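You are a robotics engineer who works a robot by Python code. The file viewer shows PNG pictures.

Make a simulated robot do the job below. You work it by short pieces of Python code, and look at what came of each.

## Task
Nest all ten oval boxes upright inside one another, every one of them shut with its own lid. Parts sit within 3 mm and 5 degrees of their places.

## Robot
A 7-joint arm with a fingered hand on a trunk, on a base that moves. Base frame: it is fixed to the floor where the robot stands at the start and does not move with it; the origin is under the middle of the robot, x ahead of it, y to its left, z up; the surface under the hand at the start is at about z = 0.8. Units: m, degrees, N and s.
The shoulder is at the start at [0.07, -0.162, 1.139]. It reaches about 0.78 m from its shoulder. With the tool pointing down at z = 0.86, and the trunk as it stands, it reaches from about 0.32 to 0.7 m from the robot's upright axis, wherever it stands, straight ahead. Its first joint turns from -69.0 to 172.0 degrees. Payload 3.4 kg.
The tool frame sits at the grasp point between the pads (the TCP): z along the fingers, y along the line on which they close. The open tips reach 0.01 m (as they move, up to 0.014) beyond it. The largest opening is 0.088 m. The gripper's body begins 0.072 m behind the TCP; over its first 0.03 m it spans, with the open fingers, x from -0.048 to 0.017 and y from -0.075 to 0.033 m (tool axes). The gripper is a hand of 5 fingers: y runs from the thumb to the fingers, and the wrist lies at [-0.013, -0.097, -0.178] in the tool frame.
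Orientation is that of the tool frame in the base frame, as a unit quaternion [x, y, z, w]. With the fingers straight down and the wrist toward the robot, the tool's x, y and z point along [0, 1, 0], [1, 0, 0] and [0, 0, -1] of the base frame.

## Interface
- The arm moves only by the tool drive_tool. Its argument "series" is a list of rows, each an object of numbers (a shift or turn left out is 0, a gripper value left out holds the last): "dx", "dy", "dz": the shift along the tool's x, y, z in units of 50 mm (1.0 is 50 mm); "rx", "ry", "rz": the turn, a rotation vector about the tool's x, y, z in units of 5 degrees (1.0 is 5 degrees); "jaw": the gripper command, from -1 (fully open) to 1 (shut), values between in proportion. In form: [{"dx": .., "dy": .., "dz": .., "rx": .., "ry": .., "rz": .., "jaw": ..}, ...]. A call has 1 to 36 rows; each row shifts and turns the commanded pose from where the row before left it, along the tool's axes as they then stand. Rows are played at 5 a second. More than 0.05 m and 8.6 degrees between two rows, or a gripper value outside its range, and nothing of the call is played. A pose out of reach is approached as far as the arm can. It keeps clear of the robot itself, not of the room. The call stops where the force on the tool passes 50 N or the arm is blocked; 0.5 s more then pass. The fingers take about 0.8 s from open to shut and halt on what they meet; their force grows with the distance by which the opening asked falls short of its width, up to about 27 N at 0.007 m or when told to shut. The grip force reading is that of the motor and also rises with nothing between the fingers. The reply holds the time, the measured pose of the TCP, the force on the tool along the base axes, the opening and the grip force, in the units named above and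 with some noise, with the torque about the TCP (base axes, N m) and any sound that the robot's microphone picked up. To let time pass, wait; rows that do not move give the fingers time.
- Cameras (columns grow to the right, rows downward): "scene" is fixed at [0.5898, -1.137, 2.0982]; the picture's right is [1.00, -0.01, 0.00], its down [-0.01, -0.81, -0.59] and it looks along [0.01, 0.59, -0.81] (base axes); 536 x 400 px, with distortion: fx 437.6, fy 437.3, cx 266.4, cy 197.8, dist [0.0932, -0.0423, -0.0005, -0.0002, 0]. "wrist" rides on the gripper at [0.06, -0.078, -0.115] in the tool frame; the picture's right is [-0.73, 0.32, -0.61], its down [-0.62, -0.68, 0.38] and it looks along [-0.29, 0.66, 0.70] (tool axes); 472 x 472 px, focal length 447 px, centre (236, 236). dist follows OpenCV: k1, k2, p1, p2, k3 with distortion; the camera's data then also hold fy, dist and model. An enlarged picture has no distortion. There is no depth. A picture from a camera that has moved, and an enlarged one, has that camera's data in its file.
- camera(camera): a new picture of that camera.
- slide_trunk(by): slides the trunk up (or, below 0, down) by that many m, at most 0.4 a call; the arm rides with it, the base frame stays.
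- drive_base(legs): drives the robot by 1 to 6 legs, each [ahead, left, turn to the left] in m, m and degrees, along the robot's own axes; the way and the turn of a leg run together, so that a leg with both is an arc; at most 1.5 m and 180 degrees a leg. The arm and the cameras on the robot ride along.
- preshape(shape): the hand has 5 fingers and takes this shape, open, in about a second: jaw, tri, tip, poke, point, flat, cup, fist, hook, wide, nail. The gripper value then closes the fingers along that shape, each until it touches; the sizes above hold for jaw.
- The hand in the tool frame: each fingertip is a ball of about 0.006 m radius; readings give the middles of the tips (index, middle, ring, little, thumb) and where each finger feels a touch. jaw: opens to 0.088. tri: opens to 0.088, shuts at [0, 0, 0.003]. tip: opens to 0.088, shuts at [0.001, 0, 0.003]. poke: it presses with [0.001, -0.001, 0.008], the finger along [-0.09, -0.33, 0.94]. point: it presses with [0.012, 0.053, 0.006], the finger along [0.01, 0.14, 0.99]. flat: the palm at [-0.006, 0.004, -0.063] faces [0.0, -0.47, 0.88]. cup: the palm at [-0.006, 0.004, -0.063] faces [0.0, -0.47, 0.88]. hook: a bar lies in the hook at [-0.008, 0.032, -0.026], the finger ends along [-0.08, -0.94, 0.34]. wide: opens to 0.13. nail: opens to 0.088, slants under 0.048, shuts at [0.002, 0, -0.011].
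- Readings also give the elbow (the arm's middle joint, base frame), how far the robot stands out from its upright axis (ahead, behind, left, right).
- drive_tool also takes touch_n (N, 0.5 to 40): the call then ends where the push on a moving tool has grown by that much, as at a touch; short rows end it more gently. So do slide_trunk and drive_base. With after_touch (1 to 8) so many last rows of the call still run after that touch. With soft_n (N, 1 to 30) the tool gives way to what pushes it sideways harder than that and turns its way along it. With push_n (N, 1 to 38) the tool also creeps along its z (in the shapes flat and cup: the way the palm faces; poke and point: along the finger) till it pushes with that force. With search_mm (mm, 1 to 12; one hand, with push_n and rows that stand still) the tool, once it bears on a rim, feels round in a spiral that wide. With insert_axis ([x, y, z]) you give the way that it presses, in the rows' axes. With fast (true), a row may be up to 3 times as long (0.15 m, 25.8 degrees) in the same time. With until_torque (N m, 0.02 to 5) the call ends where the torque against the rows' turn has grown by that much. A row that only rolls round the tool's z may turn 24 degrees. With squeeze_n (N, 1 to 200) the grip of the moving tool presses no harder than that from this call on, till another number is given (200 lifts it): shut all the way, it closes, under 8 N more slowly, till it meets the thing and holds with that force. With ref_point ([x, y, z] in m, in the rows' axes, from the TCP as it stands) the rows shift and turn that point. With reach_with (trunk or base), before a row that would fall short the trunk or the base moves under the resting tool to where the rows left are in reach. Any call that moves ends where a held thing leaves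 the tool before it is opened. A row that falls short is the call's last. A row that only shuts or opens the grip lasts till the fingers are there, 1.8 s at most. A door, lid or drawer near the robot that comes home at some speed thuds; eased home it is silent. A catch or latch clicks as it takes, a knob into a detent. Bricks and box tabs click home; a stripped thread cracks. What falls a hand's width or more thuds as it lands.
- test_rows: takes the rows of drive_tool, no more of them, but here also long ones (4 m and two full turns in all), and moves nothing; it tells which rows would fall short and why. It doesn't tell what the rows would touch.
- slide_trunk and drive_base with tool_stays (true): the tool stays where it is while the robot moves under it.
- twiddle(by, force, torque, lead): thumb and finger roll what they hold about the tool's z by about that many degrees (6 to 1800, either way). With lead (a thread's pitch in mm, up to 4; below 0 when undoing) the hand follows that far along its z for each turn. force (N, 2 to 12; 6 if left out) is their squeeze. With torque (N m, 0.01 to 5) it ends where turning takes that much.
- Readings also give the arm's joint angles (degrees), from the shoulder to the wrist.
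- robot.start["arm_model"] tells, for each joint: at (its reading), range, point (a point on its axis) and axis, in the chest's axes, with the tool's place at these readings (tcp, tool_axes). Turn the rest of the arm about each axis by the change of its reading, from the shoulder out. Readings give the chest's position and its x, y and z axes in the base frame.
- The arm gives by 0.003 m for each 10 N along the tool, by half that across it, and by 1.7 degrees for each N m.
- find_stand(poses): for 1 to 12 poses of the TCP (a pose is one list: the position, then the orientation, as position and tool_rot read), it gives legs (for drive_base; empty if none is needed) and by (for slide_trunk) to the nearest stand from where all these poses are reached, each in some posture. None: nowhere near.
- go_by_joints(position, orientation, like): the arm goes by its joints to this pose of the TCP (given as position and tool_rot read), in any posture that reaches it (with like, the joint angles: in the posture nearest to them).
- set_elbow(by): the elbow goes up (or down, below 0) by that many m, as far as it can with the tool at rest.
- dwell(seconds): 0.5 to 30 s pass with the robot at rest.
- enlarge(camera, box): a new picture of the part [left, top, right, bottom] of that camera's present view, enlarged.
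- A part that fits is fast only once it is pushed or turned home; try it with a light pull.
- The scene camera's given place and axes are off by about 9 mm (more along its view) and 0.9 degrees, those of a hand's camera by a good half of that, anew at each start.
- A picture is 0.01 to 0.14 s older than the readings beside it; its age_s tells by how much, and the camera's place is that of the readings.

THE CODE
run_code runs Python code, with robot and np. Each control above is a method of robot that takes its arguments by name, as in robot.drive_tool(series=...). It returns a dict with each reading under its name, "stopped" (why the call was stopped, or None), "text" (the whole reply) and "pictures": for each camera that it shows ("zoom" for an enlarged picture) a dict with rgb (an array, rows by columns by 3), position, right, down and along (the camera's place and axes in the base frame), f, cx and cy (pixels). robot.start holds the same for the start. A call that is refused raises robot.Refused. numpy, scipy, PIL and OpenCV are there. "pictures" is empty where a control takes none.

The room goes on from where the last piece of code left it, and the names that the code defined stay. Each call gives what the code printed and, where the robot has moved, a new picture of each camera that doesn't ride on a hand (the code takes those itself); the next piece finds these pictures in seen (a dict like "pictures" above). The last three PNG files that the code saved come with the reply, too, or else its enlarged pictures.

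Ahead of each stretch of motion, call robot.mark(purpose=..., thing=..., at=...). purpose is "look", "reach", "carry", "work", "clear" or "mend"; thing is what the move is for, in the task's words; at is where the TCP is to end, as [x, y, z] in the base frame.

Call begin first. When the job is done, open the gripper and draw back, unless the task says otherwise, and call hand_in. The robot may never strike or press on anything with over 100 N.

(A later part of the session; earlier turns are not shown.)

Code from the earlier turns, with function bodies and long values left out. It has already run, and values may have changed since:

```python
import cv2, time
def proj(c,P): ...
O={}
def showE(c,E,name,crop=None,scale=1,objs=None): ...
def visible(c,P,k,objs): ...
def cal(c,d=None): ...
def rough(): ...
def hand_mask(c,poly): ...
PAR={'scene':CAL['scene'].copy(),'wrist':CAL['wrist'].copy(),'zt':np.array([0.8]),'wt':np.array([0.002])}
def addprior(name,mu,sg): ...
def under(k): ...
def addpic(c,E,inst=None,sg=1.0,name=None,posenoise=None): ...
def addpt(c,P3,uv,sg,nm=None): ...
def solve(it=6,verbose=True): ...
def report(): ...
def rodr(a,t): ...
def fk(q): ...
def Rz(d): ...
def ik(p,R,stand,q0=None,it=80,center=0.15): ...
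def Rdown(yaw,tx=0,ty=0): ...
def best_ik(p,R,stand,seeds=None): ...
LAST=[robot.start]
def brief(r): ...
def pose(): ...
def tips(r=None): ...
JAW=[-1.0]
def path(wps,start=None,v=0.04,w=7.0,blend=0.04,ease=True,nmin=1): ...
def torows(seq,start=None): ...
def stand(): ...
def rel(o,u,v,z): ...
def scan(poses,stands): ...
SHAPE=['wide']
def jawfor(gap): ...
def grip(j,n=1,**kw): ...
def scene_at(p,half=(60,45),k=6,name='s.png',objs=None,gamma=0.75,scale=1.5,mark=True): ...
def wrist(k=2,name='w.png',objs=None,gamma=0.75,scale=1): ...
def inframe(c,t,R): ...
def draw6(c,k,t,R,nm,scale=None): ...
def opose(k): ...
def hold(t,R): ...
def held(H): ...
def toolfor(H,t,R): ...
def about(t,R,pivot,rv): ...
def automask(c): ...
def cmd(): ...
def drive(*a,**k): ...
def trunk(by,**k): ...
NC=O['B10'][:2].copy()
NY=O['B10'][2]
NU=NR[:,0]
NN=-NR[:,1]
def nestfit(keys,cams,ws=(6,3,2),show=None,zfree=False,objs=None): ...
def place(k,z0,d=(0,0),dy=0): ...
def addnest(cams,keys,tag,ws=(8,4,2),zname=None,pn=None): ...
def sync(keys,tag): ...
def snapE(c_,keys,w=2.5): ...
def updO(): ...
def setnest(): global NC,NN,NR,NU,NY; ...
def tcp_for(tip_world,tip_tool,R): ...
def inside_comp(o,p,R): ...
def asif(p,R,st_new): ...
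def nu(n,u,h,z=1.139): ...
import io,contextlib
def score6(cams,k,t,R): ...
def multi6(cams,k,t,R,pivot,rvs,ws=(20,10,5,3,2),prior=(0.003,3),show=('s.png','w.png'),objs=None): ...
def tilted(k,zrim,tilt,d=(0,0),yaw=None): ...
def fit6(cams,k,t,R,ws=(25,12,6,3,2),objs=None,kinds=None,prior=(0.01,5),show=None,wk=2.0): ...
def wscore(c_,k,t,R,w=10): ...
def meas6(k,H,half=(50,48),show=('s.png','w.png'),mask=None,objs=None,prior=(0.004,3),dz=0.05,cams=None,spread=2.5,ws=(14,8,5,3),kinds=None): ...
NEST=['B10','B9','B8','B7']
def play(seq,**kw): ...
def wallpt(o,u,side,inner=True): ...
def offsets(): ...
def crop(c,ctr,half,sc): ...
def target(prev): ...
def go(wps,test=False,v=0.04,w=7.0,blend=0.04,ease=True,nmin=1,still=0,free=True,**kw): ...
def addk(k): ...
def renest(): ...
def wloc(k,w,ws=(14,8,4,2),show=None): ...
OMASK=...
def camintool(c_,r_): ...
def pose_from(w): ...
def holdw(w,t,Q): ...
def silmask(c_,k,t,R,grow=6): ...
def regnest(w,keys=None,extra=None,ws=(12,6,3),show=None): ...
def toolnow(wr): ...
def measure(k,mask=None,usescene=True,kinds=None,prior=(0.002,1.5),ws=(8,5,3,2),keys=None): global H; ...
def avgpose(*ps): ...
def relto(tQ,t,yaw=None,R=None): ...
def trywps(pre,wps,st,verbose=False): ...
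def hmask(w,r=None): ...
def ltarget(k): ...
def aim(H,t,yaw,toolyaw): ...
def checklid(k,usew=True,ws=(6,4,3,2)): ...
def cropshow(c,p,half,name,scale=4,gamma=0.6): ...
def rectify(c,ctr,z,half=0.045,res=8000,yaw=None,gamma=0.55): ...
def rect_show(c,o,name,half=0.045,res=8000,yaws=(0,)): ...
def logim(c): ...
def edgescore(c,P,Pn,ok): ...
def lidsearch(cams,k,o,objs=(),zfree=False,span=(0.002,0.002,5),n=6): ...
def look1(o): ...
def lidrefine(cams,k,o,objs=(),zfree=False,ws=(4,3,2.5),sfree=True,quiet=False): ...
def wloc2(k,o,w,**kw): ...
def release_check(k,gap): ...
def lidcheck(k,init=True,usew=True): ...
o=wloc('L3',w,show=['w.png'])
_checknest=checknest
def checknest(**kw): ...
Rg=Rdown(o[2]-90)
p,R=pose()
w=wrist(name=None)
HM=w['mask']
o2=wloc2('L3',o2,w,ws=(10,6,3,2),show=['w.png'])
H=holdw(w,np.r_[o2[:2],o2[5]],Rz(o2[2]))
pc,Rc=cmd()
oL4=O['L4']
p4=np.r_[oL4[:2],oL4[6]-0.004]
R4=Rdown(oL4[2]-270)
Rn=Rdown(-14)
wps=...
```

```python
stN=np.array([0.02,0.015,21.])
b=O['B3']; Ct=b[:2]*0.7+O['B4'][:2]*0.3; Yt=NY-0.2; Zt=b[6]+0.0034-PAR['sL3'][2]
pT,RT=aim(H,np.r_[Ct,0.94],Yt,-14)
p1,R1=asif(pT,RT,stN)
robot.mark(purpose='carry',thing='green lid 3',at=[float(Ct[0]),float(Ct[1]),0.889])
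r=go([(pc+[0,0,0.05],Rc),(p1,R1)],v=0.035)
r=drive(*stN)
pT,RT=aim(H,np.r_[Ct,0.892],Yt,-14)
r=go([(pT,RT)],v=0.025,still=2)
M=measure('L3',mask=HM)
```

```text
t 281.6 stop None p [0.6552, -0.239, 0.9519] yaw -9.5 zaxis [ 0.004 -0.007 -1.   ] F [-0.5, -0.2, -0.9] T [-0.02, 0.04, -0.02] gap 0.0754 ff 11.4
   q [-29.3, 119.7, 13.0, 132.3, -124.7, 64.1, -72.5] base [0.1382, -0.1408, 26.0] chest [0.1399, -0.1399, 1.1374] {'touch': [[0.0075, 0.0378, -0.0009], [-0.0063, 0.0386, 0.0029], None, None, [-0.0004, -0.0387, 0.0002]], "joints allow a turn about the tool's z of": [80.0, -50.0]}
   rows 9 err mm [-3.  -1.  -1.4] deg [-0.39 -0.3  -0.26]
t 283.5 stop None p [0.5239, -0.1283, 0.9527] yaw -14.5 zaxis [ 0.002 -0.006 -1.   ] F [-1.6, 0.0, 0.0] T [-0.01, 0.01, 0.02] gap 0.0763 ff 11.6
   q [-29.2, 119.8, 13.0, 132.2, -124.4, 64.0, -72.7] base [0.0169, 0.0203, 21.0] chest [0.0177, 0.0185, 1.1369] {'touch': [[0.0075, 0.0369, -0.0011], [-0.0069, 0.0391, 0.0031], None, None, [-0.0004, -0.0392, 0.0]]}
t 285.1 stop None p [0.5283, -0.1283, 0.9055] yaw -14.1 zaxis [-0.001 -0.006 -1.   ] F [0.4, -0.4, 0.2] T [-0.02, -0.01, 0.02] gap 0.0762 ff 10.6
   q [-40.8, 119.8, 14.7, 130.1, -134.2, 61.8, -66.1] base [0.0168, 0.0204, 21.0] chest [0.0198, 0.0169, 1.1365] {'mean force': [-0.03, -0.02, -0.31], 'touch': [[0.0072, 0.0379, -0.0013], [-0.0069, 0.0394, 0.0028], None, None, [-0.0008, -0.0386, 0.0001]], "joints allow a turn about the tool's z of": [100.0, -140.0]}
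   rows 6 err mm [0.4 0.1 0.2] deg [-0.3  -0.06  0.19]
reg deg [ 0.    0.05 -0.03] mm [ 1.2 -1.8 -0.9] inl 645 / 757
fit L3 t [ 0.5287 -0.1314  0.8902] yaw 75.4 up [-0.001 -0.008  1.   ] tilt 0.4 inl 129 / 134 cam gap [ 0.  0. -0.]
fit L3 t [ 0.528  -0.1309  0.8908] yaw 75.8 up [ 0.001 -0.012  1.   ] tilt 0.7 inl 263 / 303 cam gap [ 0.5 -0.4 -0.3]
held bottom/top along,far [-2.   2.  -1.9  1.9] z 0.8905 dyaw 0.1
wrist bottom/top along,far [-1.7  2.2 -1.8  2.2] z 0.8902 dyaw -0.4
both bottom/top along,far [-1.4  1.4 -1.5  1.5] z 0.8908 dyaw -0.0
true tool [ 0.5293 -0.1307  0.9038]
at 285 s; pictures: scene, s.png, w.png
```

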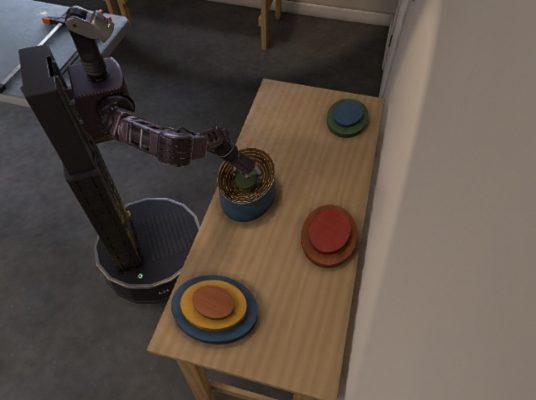

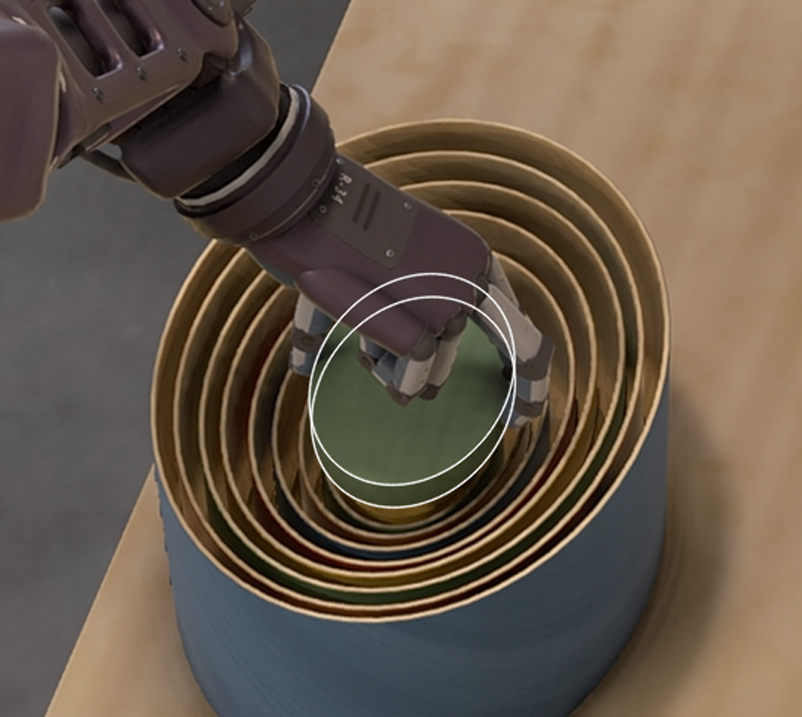

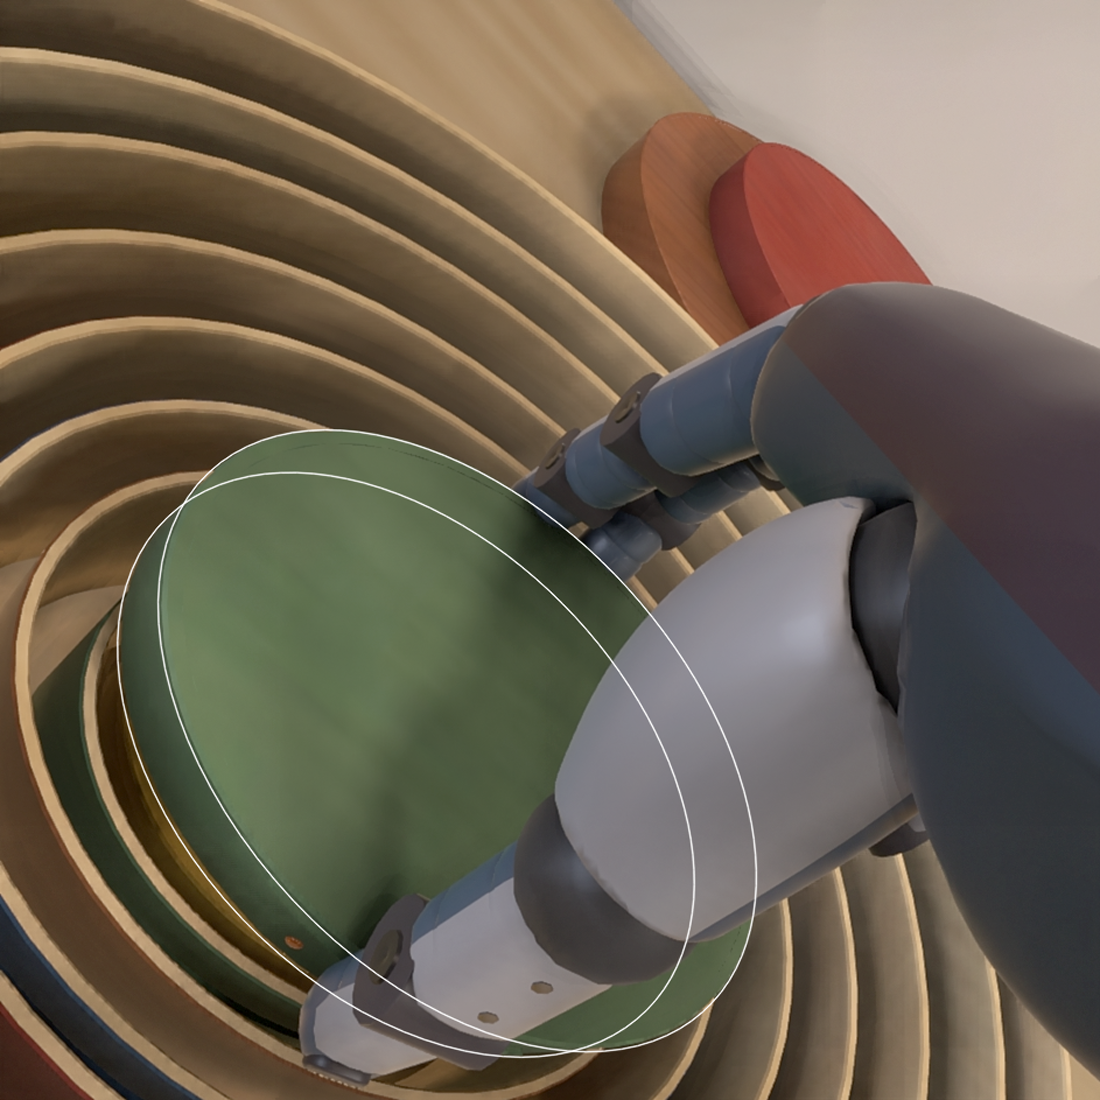

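```python
t0=avgpose(M[0],M[2],M[2]); t0=(t0[0],M[0][1])
pT,RT=relto(t0,np.r_[Ct+0.0008*NN[:2],t0[0][2]-(0.9038-0.892)])
r=go([(pT,RT)],v=0.012,still=2)
M=measure('L3',mask=HM)
```

```text
t 286.0 stop None p [0.5283, -0.1269, 0.8937] yaw -14.1 zaxis [-0.001  0.002 -1.   ] F [0.5, 0.9, 0.0] T [0.01, 0.0, 0.04] gap 0.0753 ff 10.8
   q [-44.0, 119.8, 15.5, 129.7, -136.6, 61.2, -64.0] base [0.0169, 0.0204, 21.0] chest [0.0197, 0.0169, 1.1365] {'mean force': [0.22, 0.07, -0.47], 'touch': [[0.0073, 0.0387, -0.0006], [-0.0073, 0.0384, 0.0034], None, None, [-0.0012, -0.0401, -0.0006]], "joints allow a turn about the tool's z of": [100.0, -140.0]}
   rows 3 err mm [ 0.5 -0.2  0.1] deg [ 0.01 -0.12  0.07]
reg deg [0.04 0.08 0.  ] mm [ 1.1 -1.3 -0.8] inl 540 / 688
fit L3 t [ 0.5272 -0.1292  0.8793] yaw 77.1 up [ 0.012 -0.026  1.   ] tilt 1.6 inl 127 / 134 cam gap [-0.  0.  0.]
fit L3 t [ 0.5268 -0.129   0.8794] yaw 76.9 up [ 0.011 -0.025  1.   ] tilt 1.6 inl 271 / 296 cam gap [ 0.4 -0.2 -0.2]
held bottom/top along,far [0.1 0.6 0.  0.7] z 0.8788 dyaw 0.2
wrist bottom/top along,far [ 0.1  0.2 -0.2  0.5] z 0.8793 dyaw 1.3
both bottom/top along,far [ 0.2 -0.2 -0.1  0.1] z 0.8794 dyaw 1.1
true tool [ 0.5285 -0.1285  0.8922]
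at 286 s; pictures: scene, s.png, w.png
```

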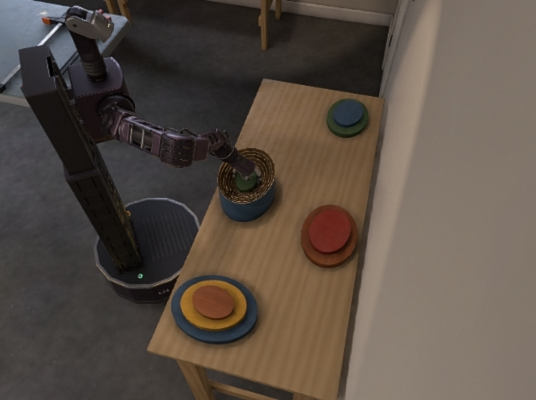

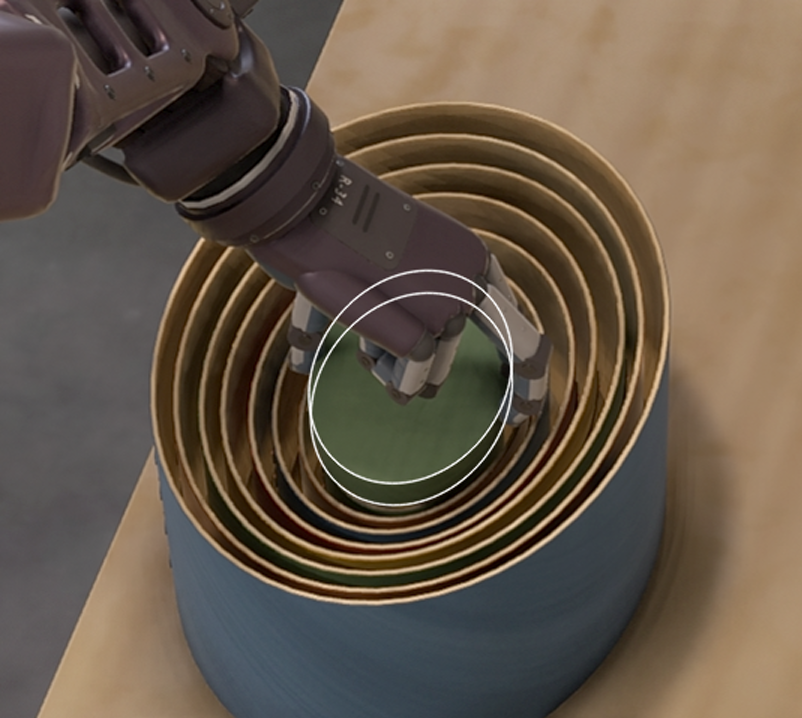

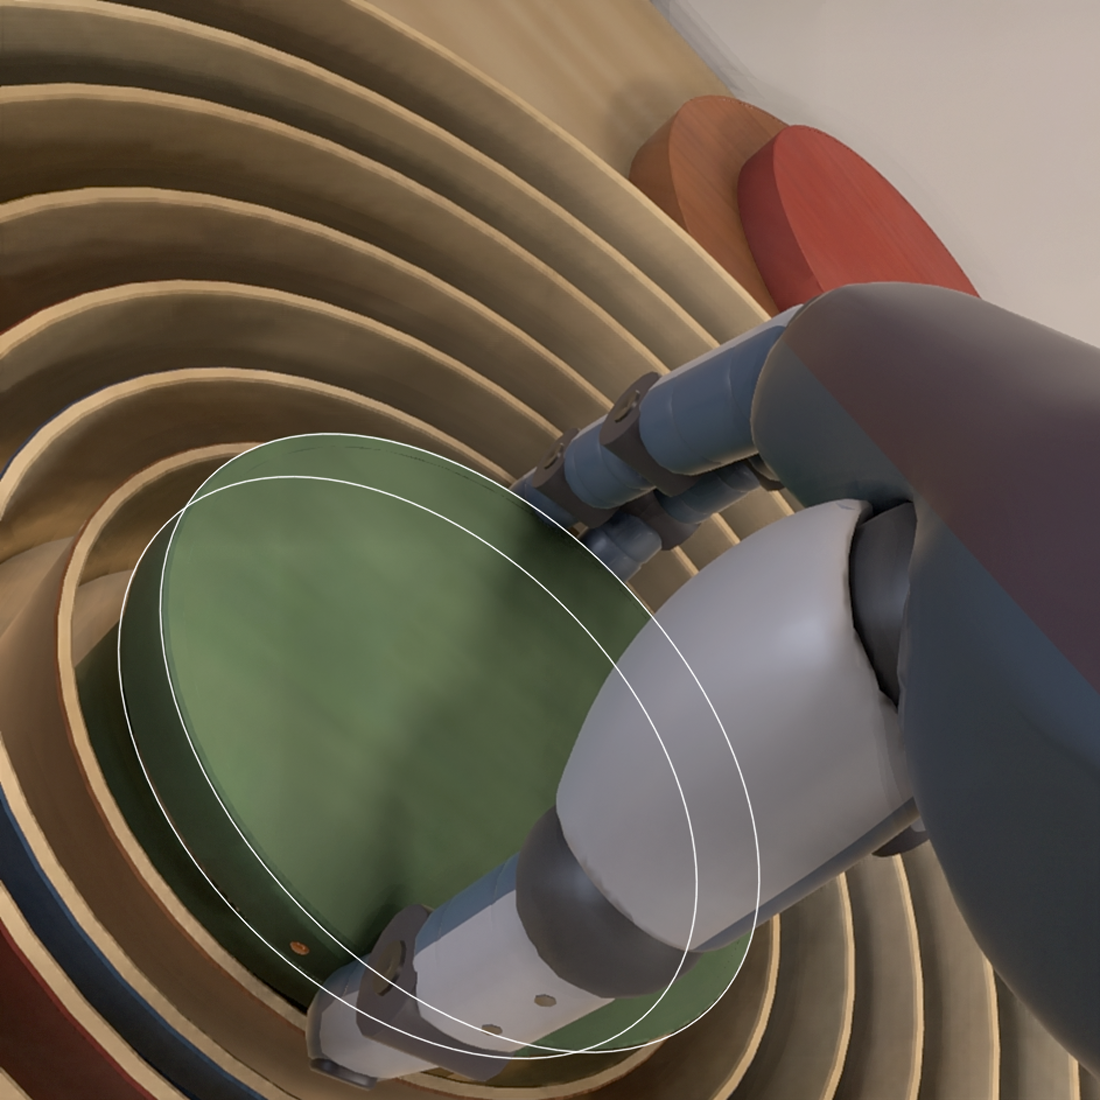

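```python
robot.mark(purpose='clear',thing='green lid 3',at=[0.53,-0.13,0.96])
cams=release_check('L3',0.0835)
```

```text
t 287.4 stop None p [0.5283, -0.127, 0.8937] yaw -14.1 zaxis [-0.001  0.002 -1.   ] F [-0.2, 0.0, -0.1] T [0.02, 0.03, -0.01] gap 0.0812 ff 0.0
   q [-43.9, 119.8, 15.5, 129.7, -136.6, 61.2, -64.0] base [0.0168, 0.0204, 21.0] chest [0.0198, 0.0169, 1.1365] {'mean force': [0.18, 0.11, -0.05], "joints allow a turn about the tool's z of": [100.0, -140.0]}
   tips [[0.0076, 0.0474, 0.0028], [-0.007, 0.0469, 0.0036], [-0.0209, -0.005, -0.0486], [-0.0314, -0.0073, -0.0545], [0.0001, -0.0473, 0.0024]]
reg deg [ 0.04  0.03 -0.02] mm [ 0.9 -1.2 -0.7] inl 692 / 807
L3 score 95.2/277 along -1.4 far -1.5 yaw 0.7 ztop 0.8728
L3 score 95.2/277 along -1.4 far -1.5 yaw 0.7 ztop 0.8728
L3 score 94.6/277 along -1.1 far -1.6 yaw 0.2 ztop 0.8728
L3 along -0.9 far -1.8 yaw 0.0 ztop 0.8728 ds -0.23 inl 270 / 281
L3 along -0.9 far -1.8 yaw 0.0 ztop 0.8728 ds -0.22 inl 275 / 286
vs box: along 0.4 far -0.7 yaw -1.1
at 287 s; pictures: scene, s.png, w.png
```

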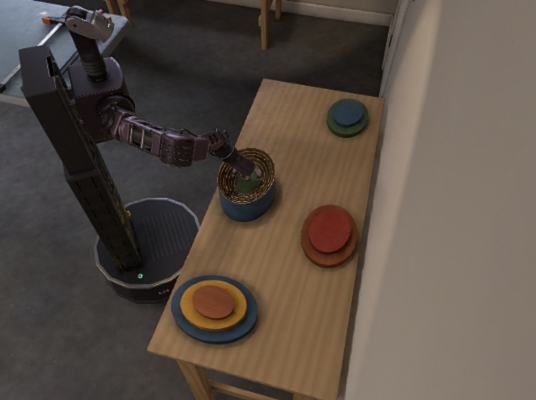

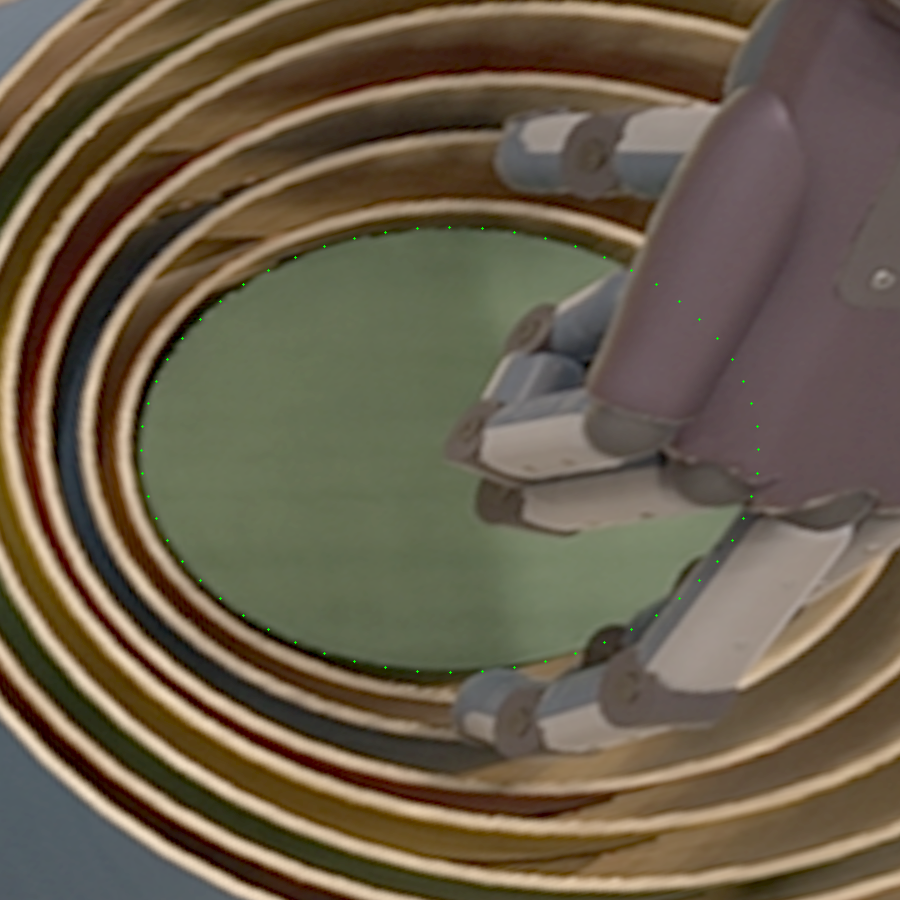

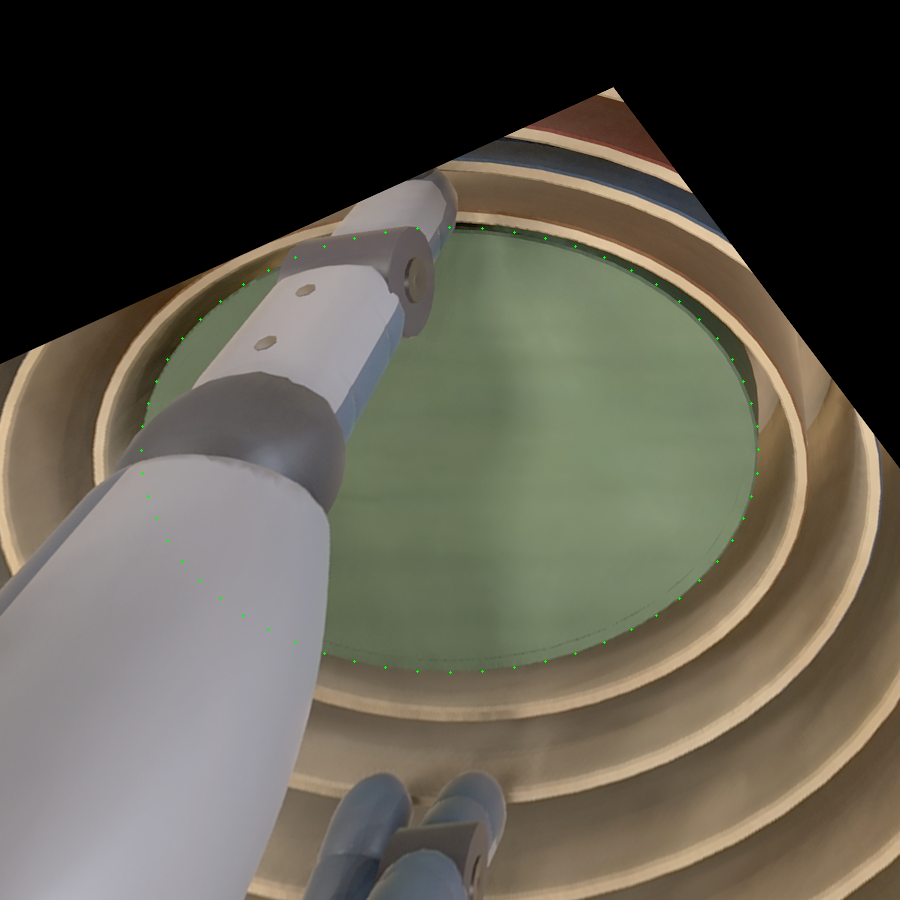

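```python
NEST[:]=[k for k in NEST if k not in('L2','B3')]+['L3']
robot.mark(purpose='reach',thing='orange lid 4',at=[float(x) for x in p4])
pc,Rc=cmd()
wps=[(pc+[0,0,0.06],Rc),(np.array([0.50,-0.36,0.958]),Rdown(-62)),(p4+[0,0,0.075],R4,-1),(p4+[0,0,0.035],R4)]
go(wps,test=True,v=0.04,w=7.5,blend=0.03)
r=go(wps,v=0.04,w=7.5,blend=0.03)
r=robot.preshape(shape='wide'); brief(r); SHAPE[0]='wide'; JAW[0]=-1; print(r['fingertips'])
c=checknest()
w=wrist(name='w.png',objs={k:O[k] for k in('L4','L7','L10')})
c2=scene_at(p4,half=(50,45),name='s.png')
```

```text
18 every row is in reach
t 291.6 stop None p [0.4353, -0.584, 0.8929] yaw -115.3 zaxis [-0.003  0.003 -1.   ] F [-0.7, 0.1, 0.5] T [0.0, 0.03, -0.02] gap 0.0835 ff 0.0
   q [7.5, 105.2, -52.9, 68.0, -94.4, 67.4, -65.6] base [0.0168, 0.0204, 21.0] chest [0.0174, 0.0149, 1.1374] {"joints allow a turn about the tool's z of": [10.0, -60.0]}
   rows 18 err mm [-0.2  0.6 -0.7] deg [ 0.16  0.2  -0.29]
t 292.5 stop None p [0.4354, -0.5841, 0.8931] yaw -115.2 zaxis [-0.002  0.    -1.   ] F [0.7, 0.0, -0.7] T [0.0, 0.03, -0.01] gap 0.1285 ff 0.1
   q [7.5, 105.3, -52.9, 68.1, -94.4, 67.4, -65.6] base [0.0168, 0.0204, 21.0] chest [0.0174, 0.0149, 1.1374] 
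[[0.0053, 0.07, -0.012], [-0.0095, 0.0701, -0.0098], [-0.0243, 0.0656, -0.0099], [-0.0391, 0.0588, -0.0256], [-0.0019, -0.0712, -0.0128]]
[361, 361, 361, 361, 361, 361, 361] L3 along -0.9 far -1.7 mm yaw 0.7 ztop 0.8728 inl 131 / 140
B10 abs -0.0 0.0 yaw -0.0
B9 abs -1.2 -0.6 yaw -0.4  rel -1.2 -0.6 |1.4| yaw -0.3
B8 abs 0.0 0.2 yaw -3.2  rel 1.3 0.8 |1.5| yaw -2.9
B7 abs 0.5 -1.8 yaw -2.9  rel 0.5 -1.9 |2.0| yaw 0.3
B6 abs -0.3 -0.6 yaw -2.3  rel -0.8 1.2 |1.4| yaw 0.6
B5 abs 0.5 -1.6 yaw -1.0  rel 0.8 -1.1 |1.3| yaw 1.2
B4 abs 0.2 -0.7 yaw -2.4  rel -0.3 1.0 |1.0| yaw -1.3
L3 abs -0.9 -1.7 yaw 0.7  rel -1.1 -1.0 |1.5| yaw 3.1
at 293 s; pictures: scene, w.png, s.png
```

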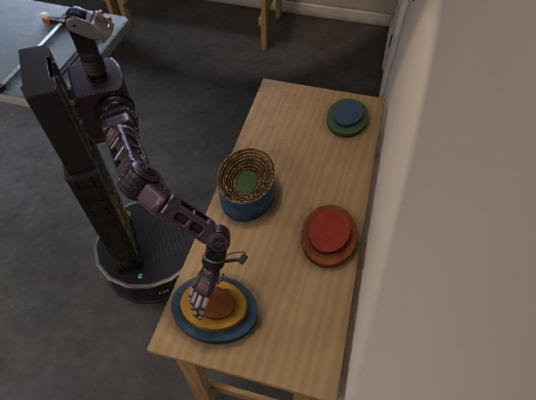

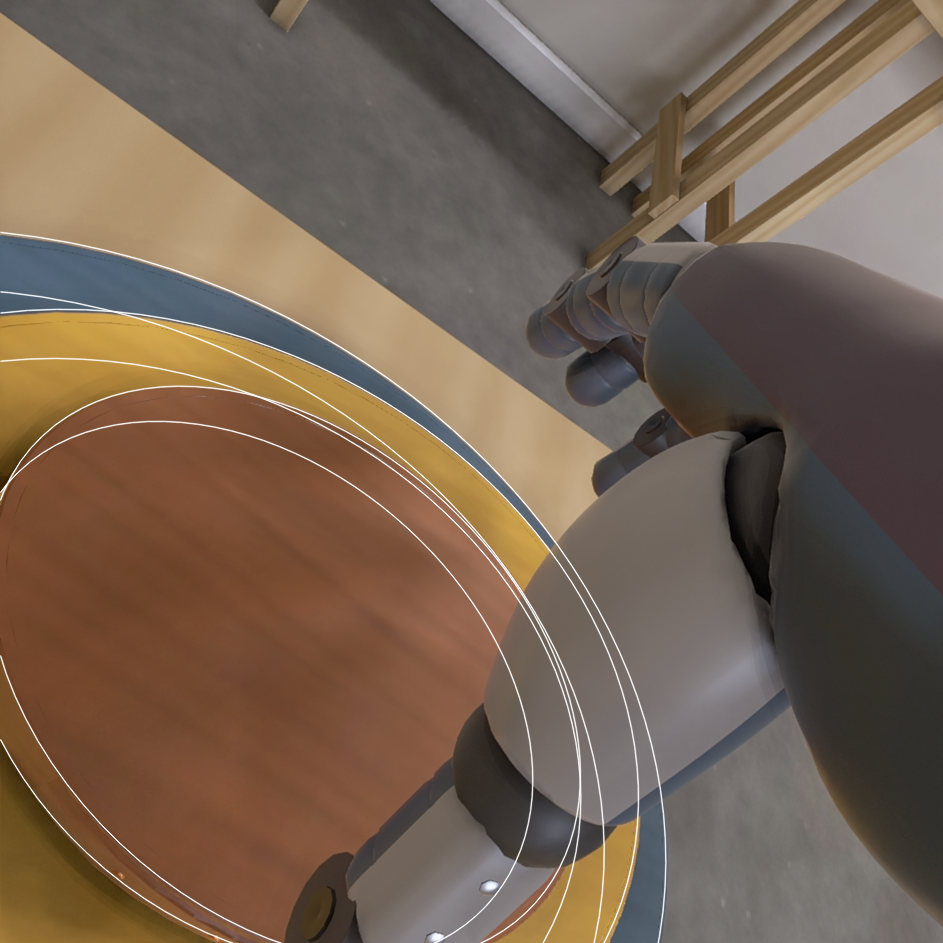

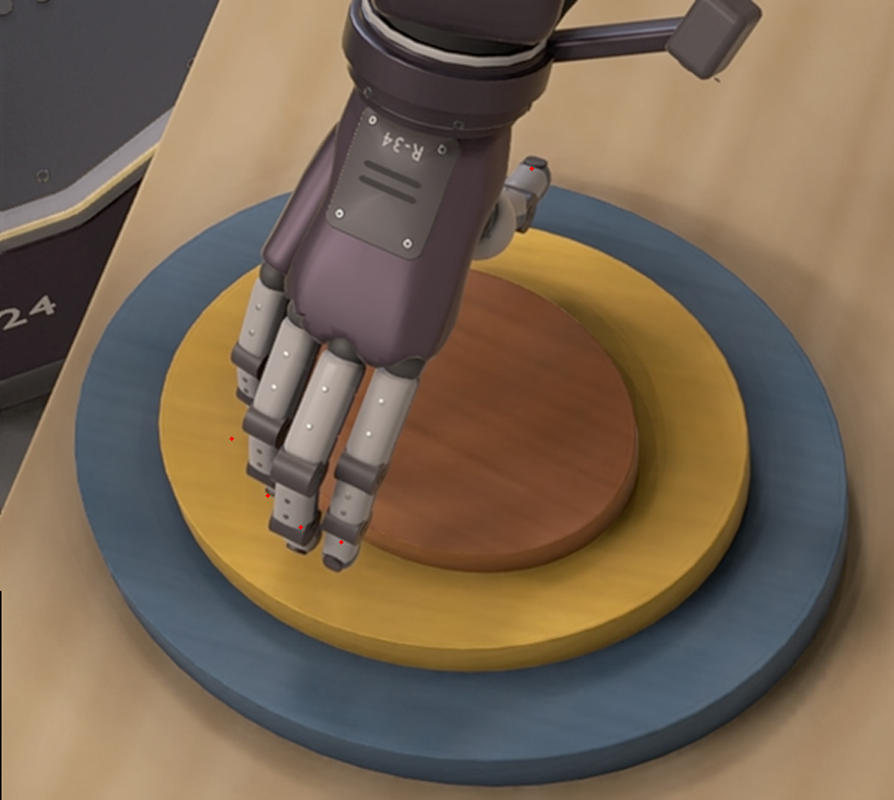

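```python
def hmask(w,r=None):
    r=r or LAST[0]; m=OMASK.astype(np.uint8).copy(); p,R=pose_from(w); T=p+np.array(r['fingertips'])@R.T
    for i,anchor in((0,(640,330)),(1,(640,420)),(2,(680,450)),(4,(520,770))):
        if i==2 and SHAPE[0]=='tri': continue
        u=proj(w,T[i])[0]; d=np.linalg.norm(T[i]-w['position']); rad=int(w['f']*(0.0085 if i==4 else 0.007)/d)
        cv2.line(m,tuple(int(x) for x in u),anchor,1,2*rad+(40 if i==4 else 20))
    return m.astype(bool)
w['mask']=hmask(w); o=wloc('L4',w); o7=wloc('L7',w)
Rg=Rdown(o[2]-270)
r=go([(np.r_[o[:2]+Rg[:2,0]*0.002,o[6]+0.012],Rg,jawfor(0.112)),(np.r_[o[:2]+Rg[:2,0]*0.002,o[6]-0.002],Rg,jawfor(0.108))],v=0.012,still=2)
print(LAST[0]['fingertips'])
w=wrist(name=None); w['mask']=hmask(w); o=wloc2('L4',o,w,show=['w.png']); o7=wloc('L7',w)
p,R=pose_from(w); print('off',np.round(R.T@(np.r_[o[:2],o[6]]-p)*1e3,1))
c2=scene_at(p4,half=(45,40),name='s.png')
```

```text
fit L4 t [ 0.4356 -0.5839  0.8477] yaw 155.0 up [-0.001  0.004  1.   ] tilt 0.2 inl 102 / 116 cam gap [0. 0. 0.]
fit L7 t [ 0.4352 -0.5842  0.8253] yaw 169.1 up [-0.  0.  1.] tilt 0.0 inl 44 / 45 cam gap [-0.  0.  0.]
t 294.9 stop None p [0.4384, -0.5842, 0.8619] yaw -115.2 zaxis [-0.002  0.    -1.   ] F [0.6, -0.3, -0.3] T [-0.02, -0.01, 0.01] gap 0.1103 ff 0.1
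   q [6.1, 100.7, -51.6, 65.5, -97.3, 66.5, -64.1] base [0.0168, 0.0204, 21.0] chest [0.0174, 0.0149, 1.1374] {'mean force': [-0.13, 0.08, 0.42], "joints allow a turn about the tool's z of": [10.0, -130.0]}
   rows 7 err mm [1.  0.5 0. ] deg [ 0.02  0.11 -0.21]
[[0.0052, 0.0589, -0.0045], [-0.0091, 0.06, -0.0033], [-0.0227, 0.0598, -0.0062], [-0.036, 0.0572, -0.0223], [-0.0002, -0.0598, -0.0054]]
fit L4t t [ 0.4366 -0.5845  0.8487] yaw 155.0 up [-0.     0.003  1.   ] tilt 0.2 inl 105 / 118 cam gap [ 0. -0.  0.]
fit L7 t [ 0.4363 -0.5848  0.8264] yaw 169.1 up [-0. -0.  1.] tilt 0.0 inl 47 / 47 cam gap [0. 0. 0.]
off [-0.6 -0.1 -3.2]
at 295 s; pictures: scene, w.png, s.png
```

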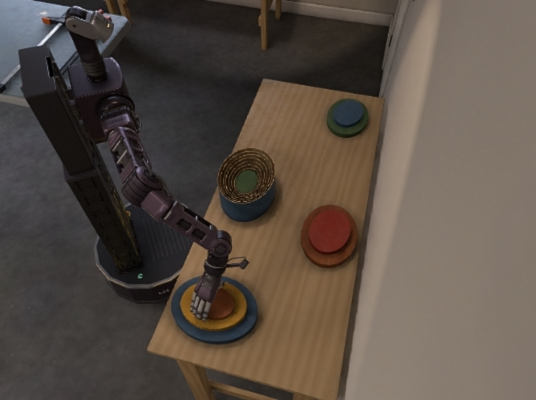

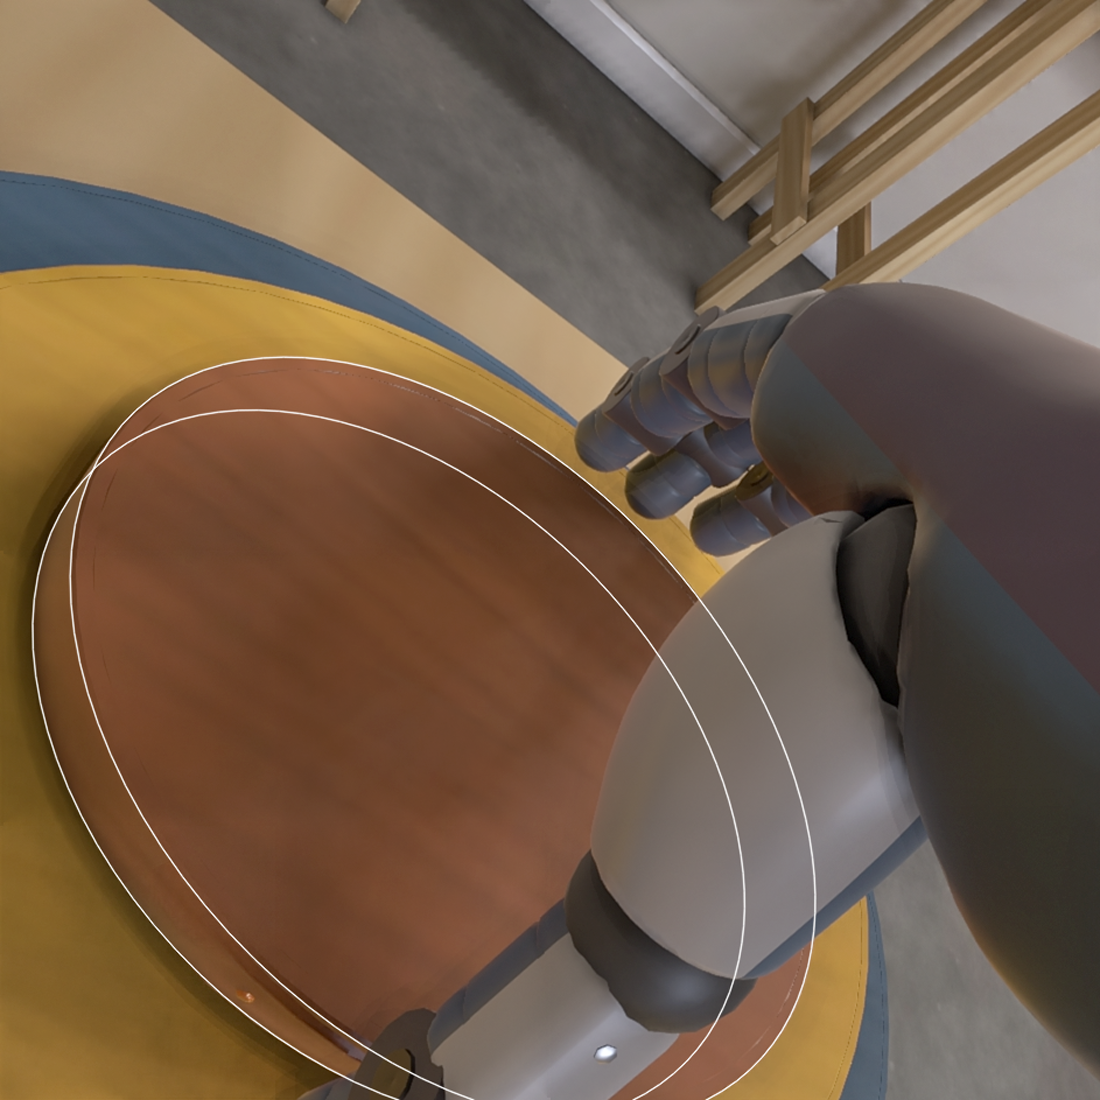

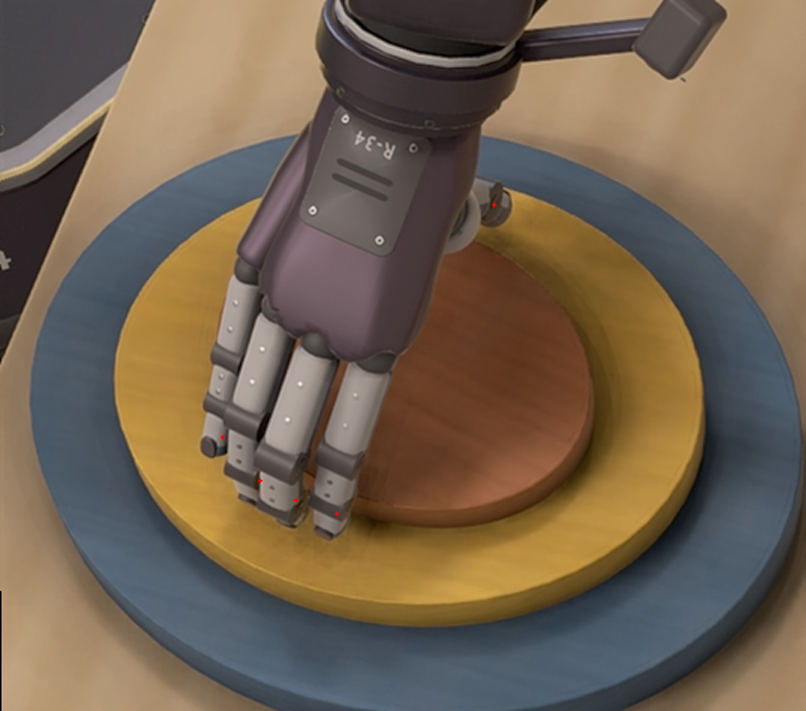

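```python
pc,Rc=cmd()
r=go([(pc+[0,0,-0.0025],Rc,jawfor(0.104))],v=0.012,still=1)
grip(1,squeeze_n=7)
w=wrist(name=None); w['mask']=hmask(w); HM=w['mask']
o2=wloc2('L4',o,w,ws=(10,6,3,2),show=['w.png']); print(o2)
H=holdw(w,np.r_[o2[:2],o2[5]],Rz(o2[2])); print(H)
```

```text
t 295.7 stop None p [0.4377, -0.5836, 0.8594] yaw -115.2 zaxis [-0.002  0.    -1.   ] F [1.1, -0.6, -0.4] T [0.0, 0.01, 0.03] gap 0.1035 ff 0.1
   q [6.0, 100.4, -51.7, 65.4, -97.4, 66.2, -64.0] base [0.0168, 0.0204, 21.0] chest [0.0174, 0.0149, 1.1374] {"joints allow a turn about the tool's z of": [10.0, -130.0]}
   rows 2 err mm [-0.3  0.8  0. ] deg [ 0.01  0.04 -0.07]
t 296.7 stop None p [0.4377, -0.5847, 0.8584] yaw -115.2 zaxis [-0.002  0.    -1.   ] F [0.4, 0.0, 2.1] T [0.03, 0.03, 0.0] gap 0.0921 ff 6.7
   q [6.0, 100.5, -51.7, 65.4, -97.5, 66.3, -64.0] base [0.0169, 0.0204, 21.0] chest [0.0173, 0.0151, 1.1374] {'mean force': [0.24, -0.01, 0.31], 'touch': [[0.005, 0.048, -0.0048], [-0.0092, 0.0479, 0.0017], [-0.0223, 0.0462, -0.001], None, [-0.0001, -0.0479, -0.0044]], "joints allow a turn about the tool's z of": [10.0, -130.0]}
   tips [[0.0045, 0.0536, 0.0002], [-0.0083, 0.0537, 0.002], [-0.0235, 0.05, -0.0003], [-0.0362, 0.0461, -0.0151], [-0.0004, -0.054, 0.0002]]
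fit L4t t [ 0.4349 -0.5836  0.8485] yaw 154.9 up [-0.007 -0.007  1.   ] tilt 0.6 inl 96 / 120 cam gap [-0.  0. -0.]
[ 4.34917653e-01 -5.83649450e-01  1.54881614e+02  6.61294757e-02
  4.83357726e-02  8.48544029e-01  8.64722491e-01]
(array([-0.00036147, -0.00017911,  0.01034645]), array([[-9.99997702e-01,  9.04820925e-04, -1.94350131e-03],
       [ 9.05493114e-04,  9.99999531e-01, -3.45012795e-04],
       [ 1.94318822e-03, -3.46771830e-04, -9.99998052e-01]]))
at 297 s; pictures: scene, w.png
```

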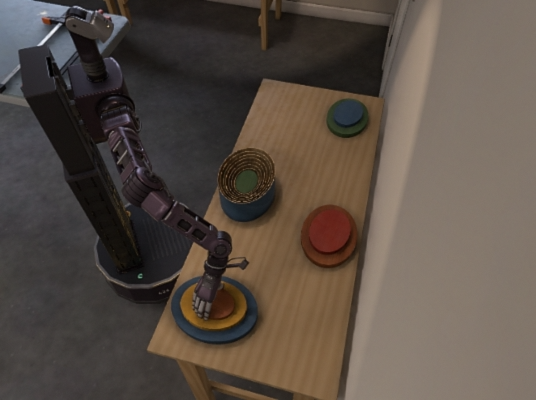

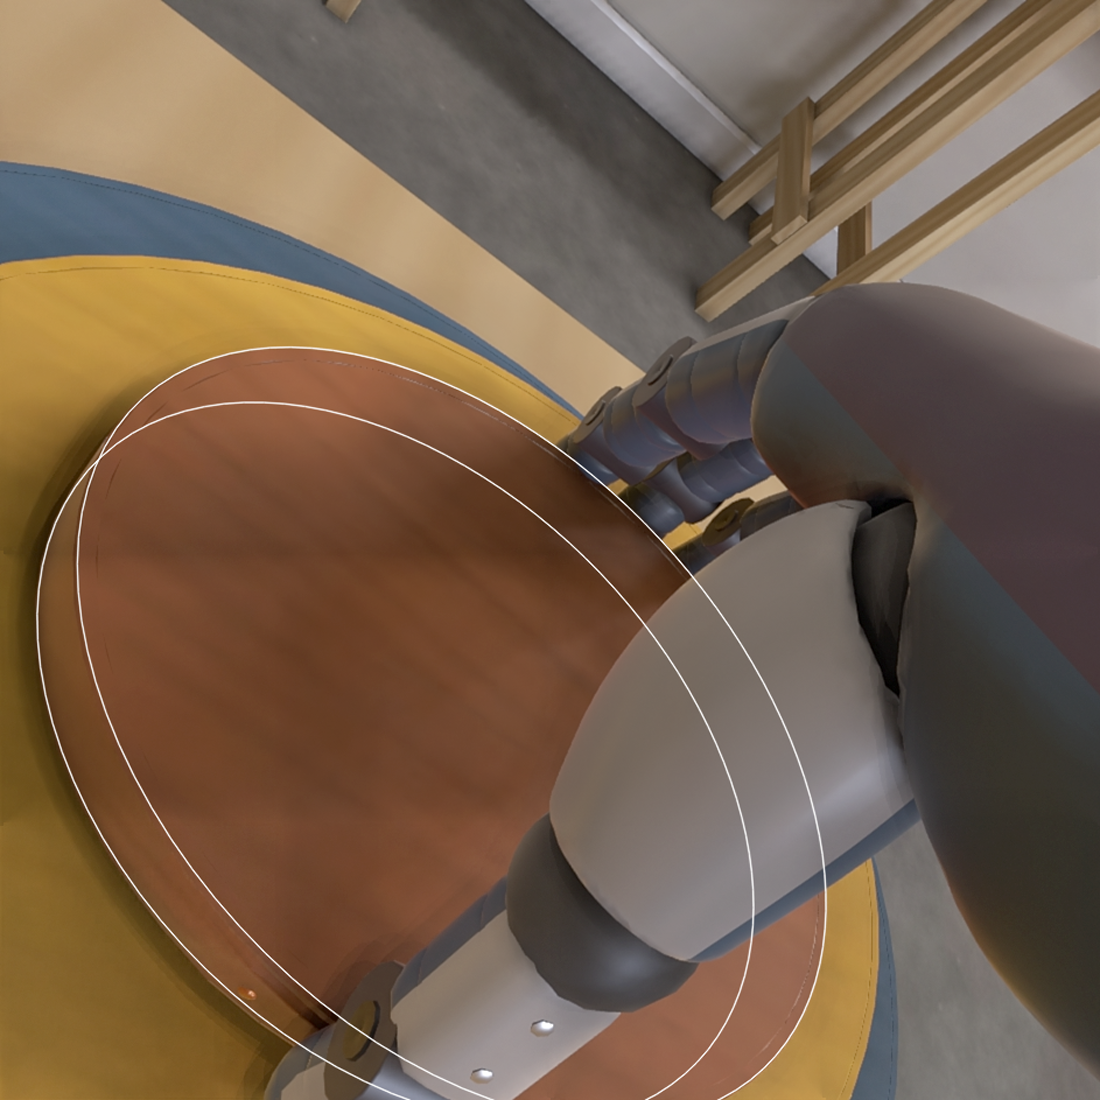

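```python
H=(np.array([-0.0007,0.0,0.011]),H[1])
robot.mark(purpose='carry',thing='orange lid 4',at=[float(NC[0]),float(NC[1]),0.895])
pc,Rc=cmd()
r=go([(pc+[0,0,0.03],Rc)],v=0.015,still=1)
w=wrist(name=None); w['mask']=HM
p,R=pose_from(w); t,Q=fit6([w],'L4',p+R@H[0],R@H[1],ws=(8,5,3,2),prior=(0.002,2),show=['w.png']); print(holdw(w,t,Q))
```

```text
t 298.0 stop None p [0.4371, -0.5847, 0.8894] yaw -115.2 zaxis [-0.002  0.002 -1.   ] F [-0.1, 0.8, -0.4] T [0.01, 0.04, -0.01] gap 0.0923 ff 7.0
   q [6.8, 104.6, -52.1, 67.5, -94.8, 67.4, -65.5] base [0.0168, 0.0204, 21.0] chest [0.0173, 0.0149, 1.1374] {'touch': [[0.0055, 0.0489, -0.0049], [-0.0089, 0.0484, 0.0033], [-0.0216, 0.0465, -0.0009], None, [-0.0012, -0.0477, -0.0052]], "joints allow a turn about the tool's z of": [10.0, -60.0]}
   rows 6 err mm [-0.7 -0.8  0. ] deg [ 0.11 -0.01 -0.03]
fit L4 t [ 0.4375 -0.5836  0.8774] yaw 154.9 up [0.    0.007 1.   ] tilt 0.4 inl 121 / 127 cam gap [ 0.  0. -0.]
(array([-0.00057239, -0.00042334,  0.01127578]), array([[-9.99991799e-01,  2.81275441e-04, -4.04023752e-03],
       [ 3.14444889e-04,  9.99966236e-01, -8.21148909e-03],
       [ 4.03779141e-03, -8.21269217e-03, -9.99958123e-01]]))
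at 298 s; pictures: scene, w.png
```

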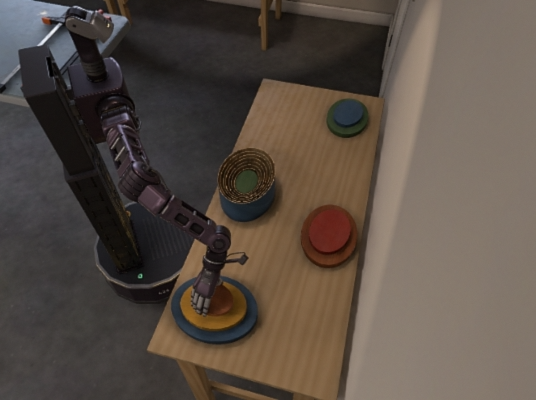

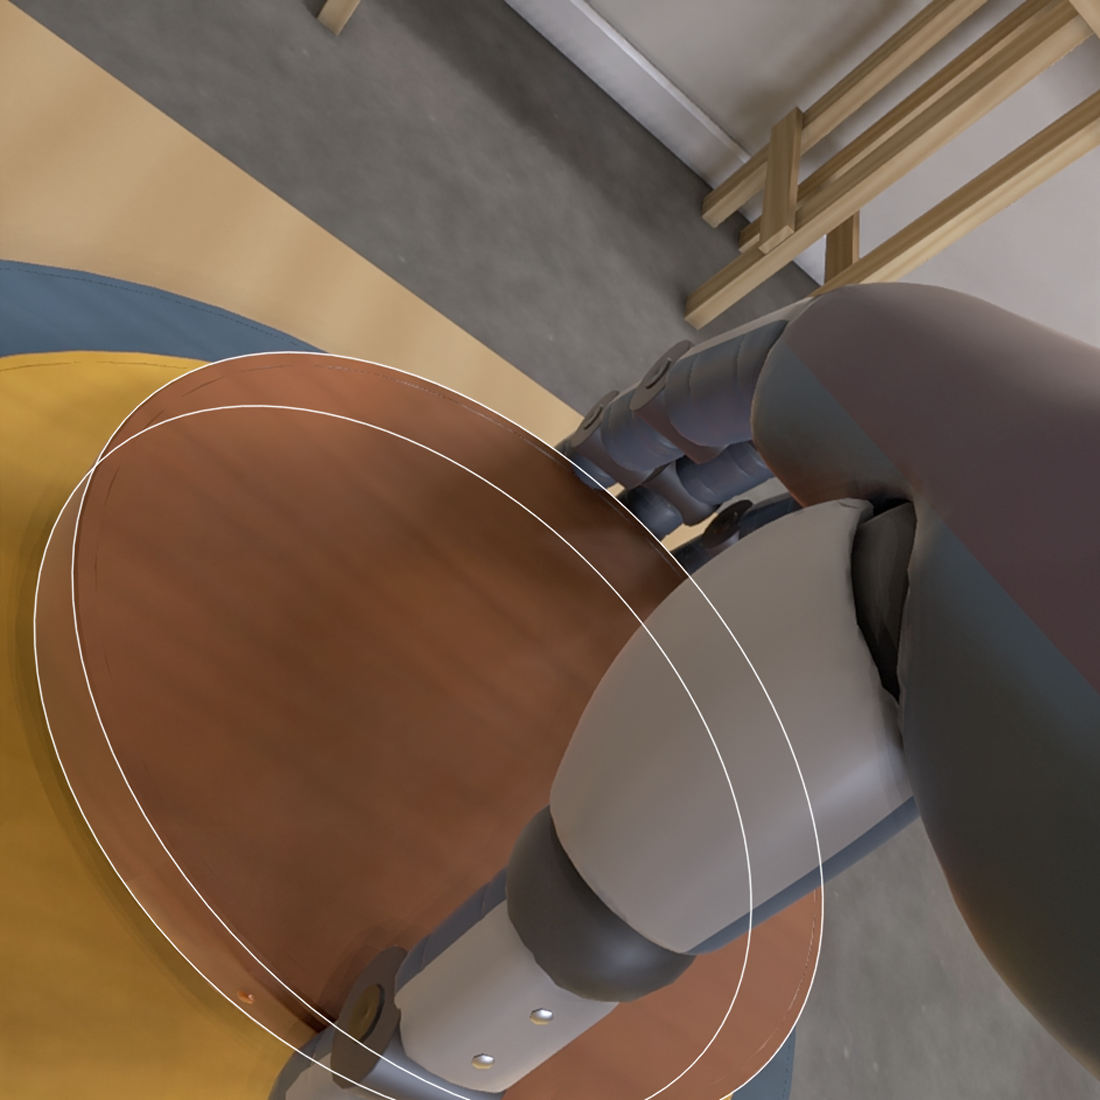

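```python
b=O['B4']; Ct=b[:2]*0.75+O['B5'][:2]*0.25; Yt=NY-1.8
pT,RT=aim(H,np.r_[Ct,0.94],Yt,-14); pc,Rc=cmd()
wps=[(pc+[0,0,0.025],Rc),(np.array([0.49,-0.38,0.955]),Rdown(-68)),(pT,RT),(pT-[0,0,0.040],RT)]
go(wps,test=True,v=0.035,w=7,blend=0.025)
r=go(wps,v=0.035,w=7,still=2,blend=0.025)
w=wrist(name=None); HM=hmask(w)
M=measure('L4',mask=HM)
```

```text
19 every row is in reach
t 302.3 stop None p [0.5253, -0.1266, 0.9092] yaw -15.4 zaxis [ 0.002  0.001 -1.   ] F [-0.5, 0.1, -0.3] T [-0.02, -0.01, 0.0] gap 0.0915 ff 6.6
   q [-39.4, 121.9, 12.8, 131.2, -133.7, 61.3, -62.6] base [0.0169, 0.0204, 21.0] chest [0.0186, 0.0167, 1.1382] {'mean force': [-0.2, -0.04, -0.44], 'touch': [[0.0054, 0.0471, -0.0045], [-0.0091, 0.0468, 0.0024], [-0.0225, 0.0458, -0.0004], None, [-0.0013, -0.0488, -0.0014]], "joints allow a turn about the tool's z of": [90.0, -140.0]}
   rows 21 err mm [-2.2  0.8 -1.8] deg [ 0.17 -0.14  0.49]
reg deg [-0.01  0.01 -0.01] mm [ 1.7 -1.5 -1. ] inl 371 / 428
fit L4 t [ 0.5239 -0.1298  0.8961] yaw 75.5 up [-0.004  0.046  0.999] tilt 2.6 inl 111 / 122 cam gap [-0. -0. -0.]
fit L4 t [ 0.5239 -0.1298  0.8957] yaw 74.5 up [-0.007  0.056  0.998] tilt 3.2 inl 255 / 297 cam gap [ 0.2 -0.1 -0.1]
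held bottom/top along,far [-1.3 -1.7 -1.4 -1.7] z 0.8975 dyaw 0.5
wrist bottom/top along,far [-2.4 -2.9 -1.7 -3.2] z 0.8961 dyaw 1.3
both bottom/top along,far [-2.5 -3.  -1.6 -3.3] z 0.8957 dyaw 0.3
true tool [ 0.5255 -0.1283  0.9085]
at 302 s; pictures: scene, s.png, w.png
```

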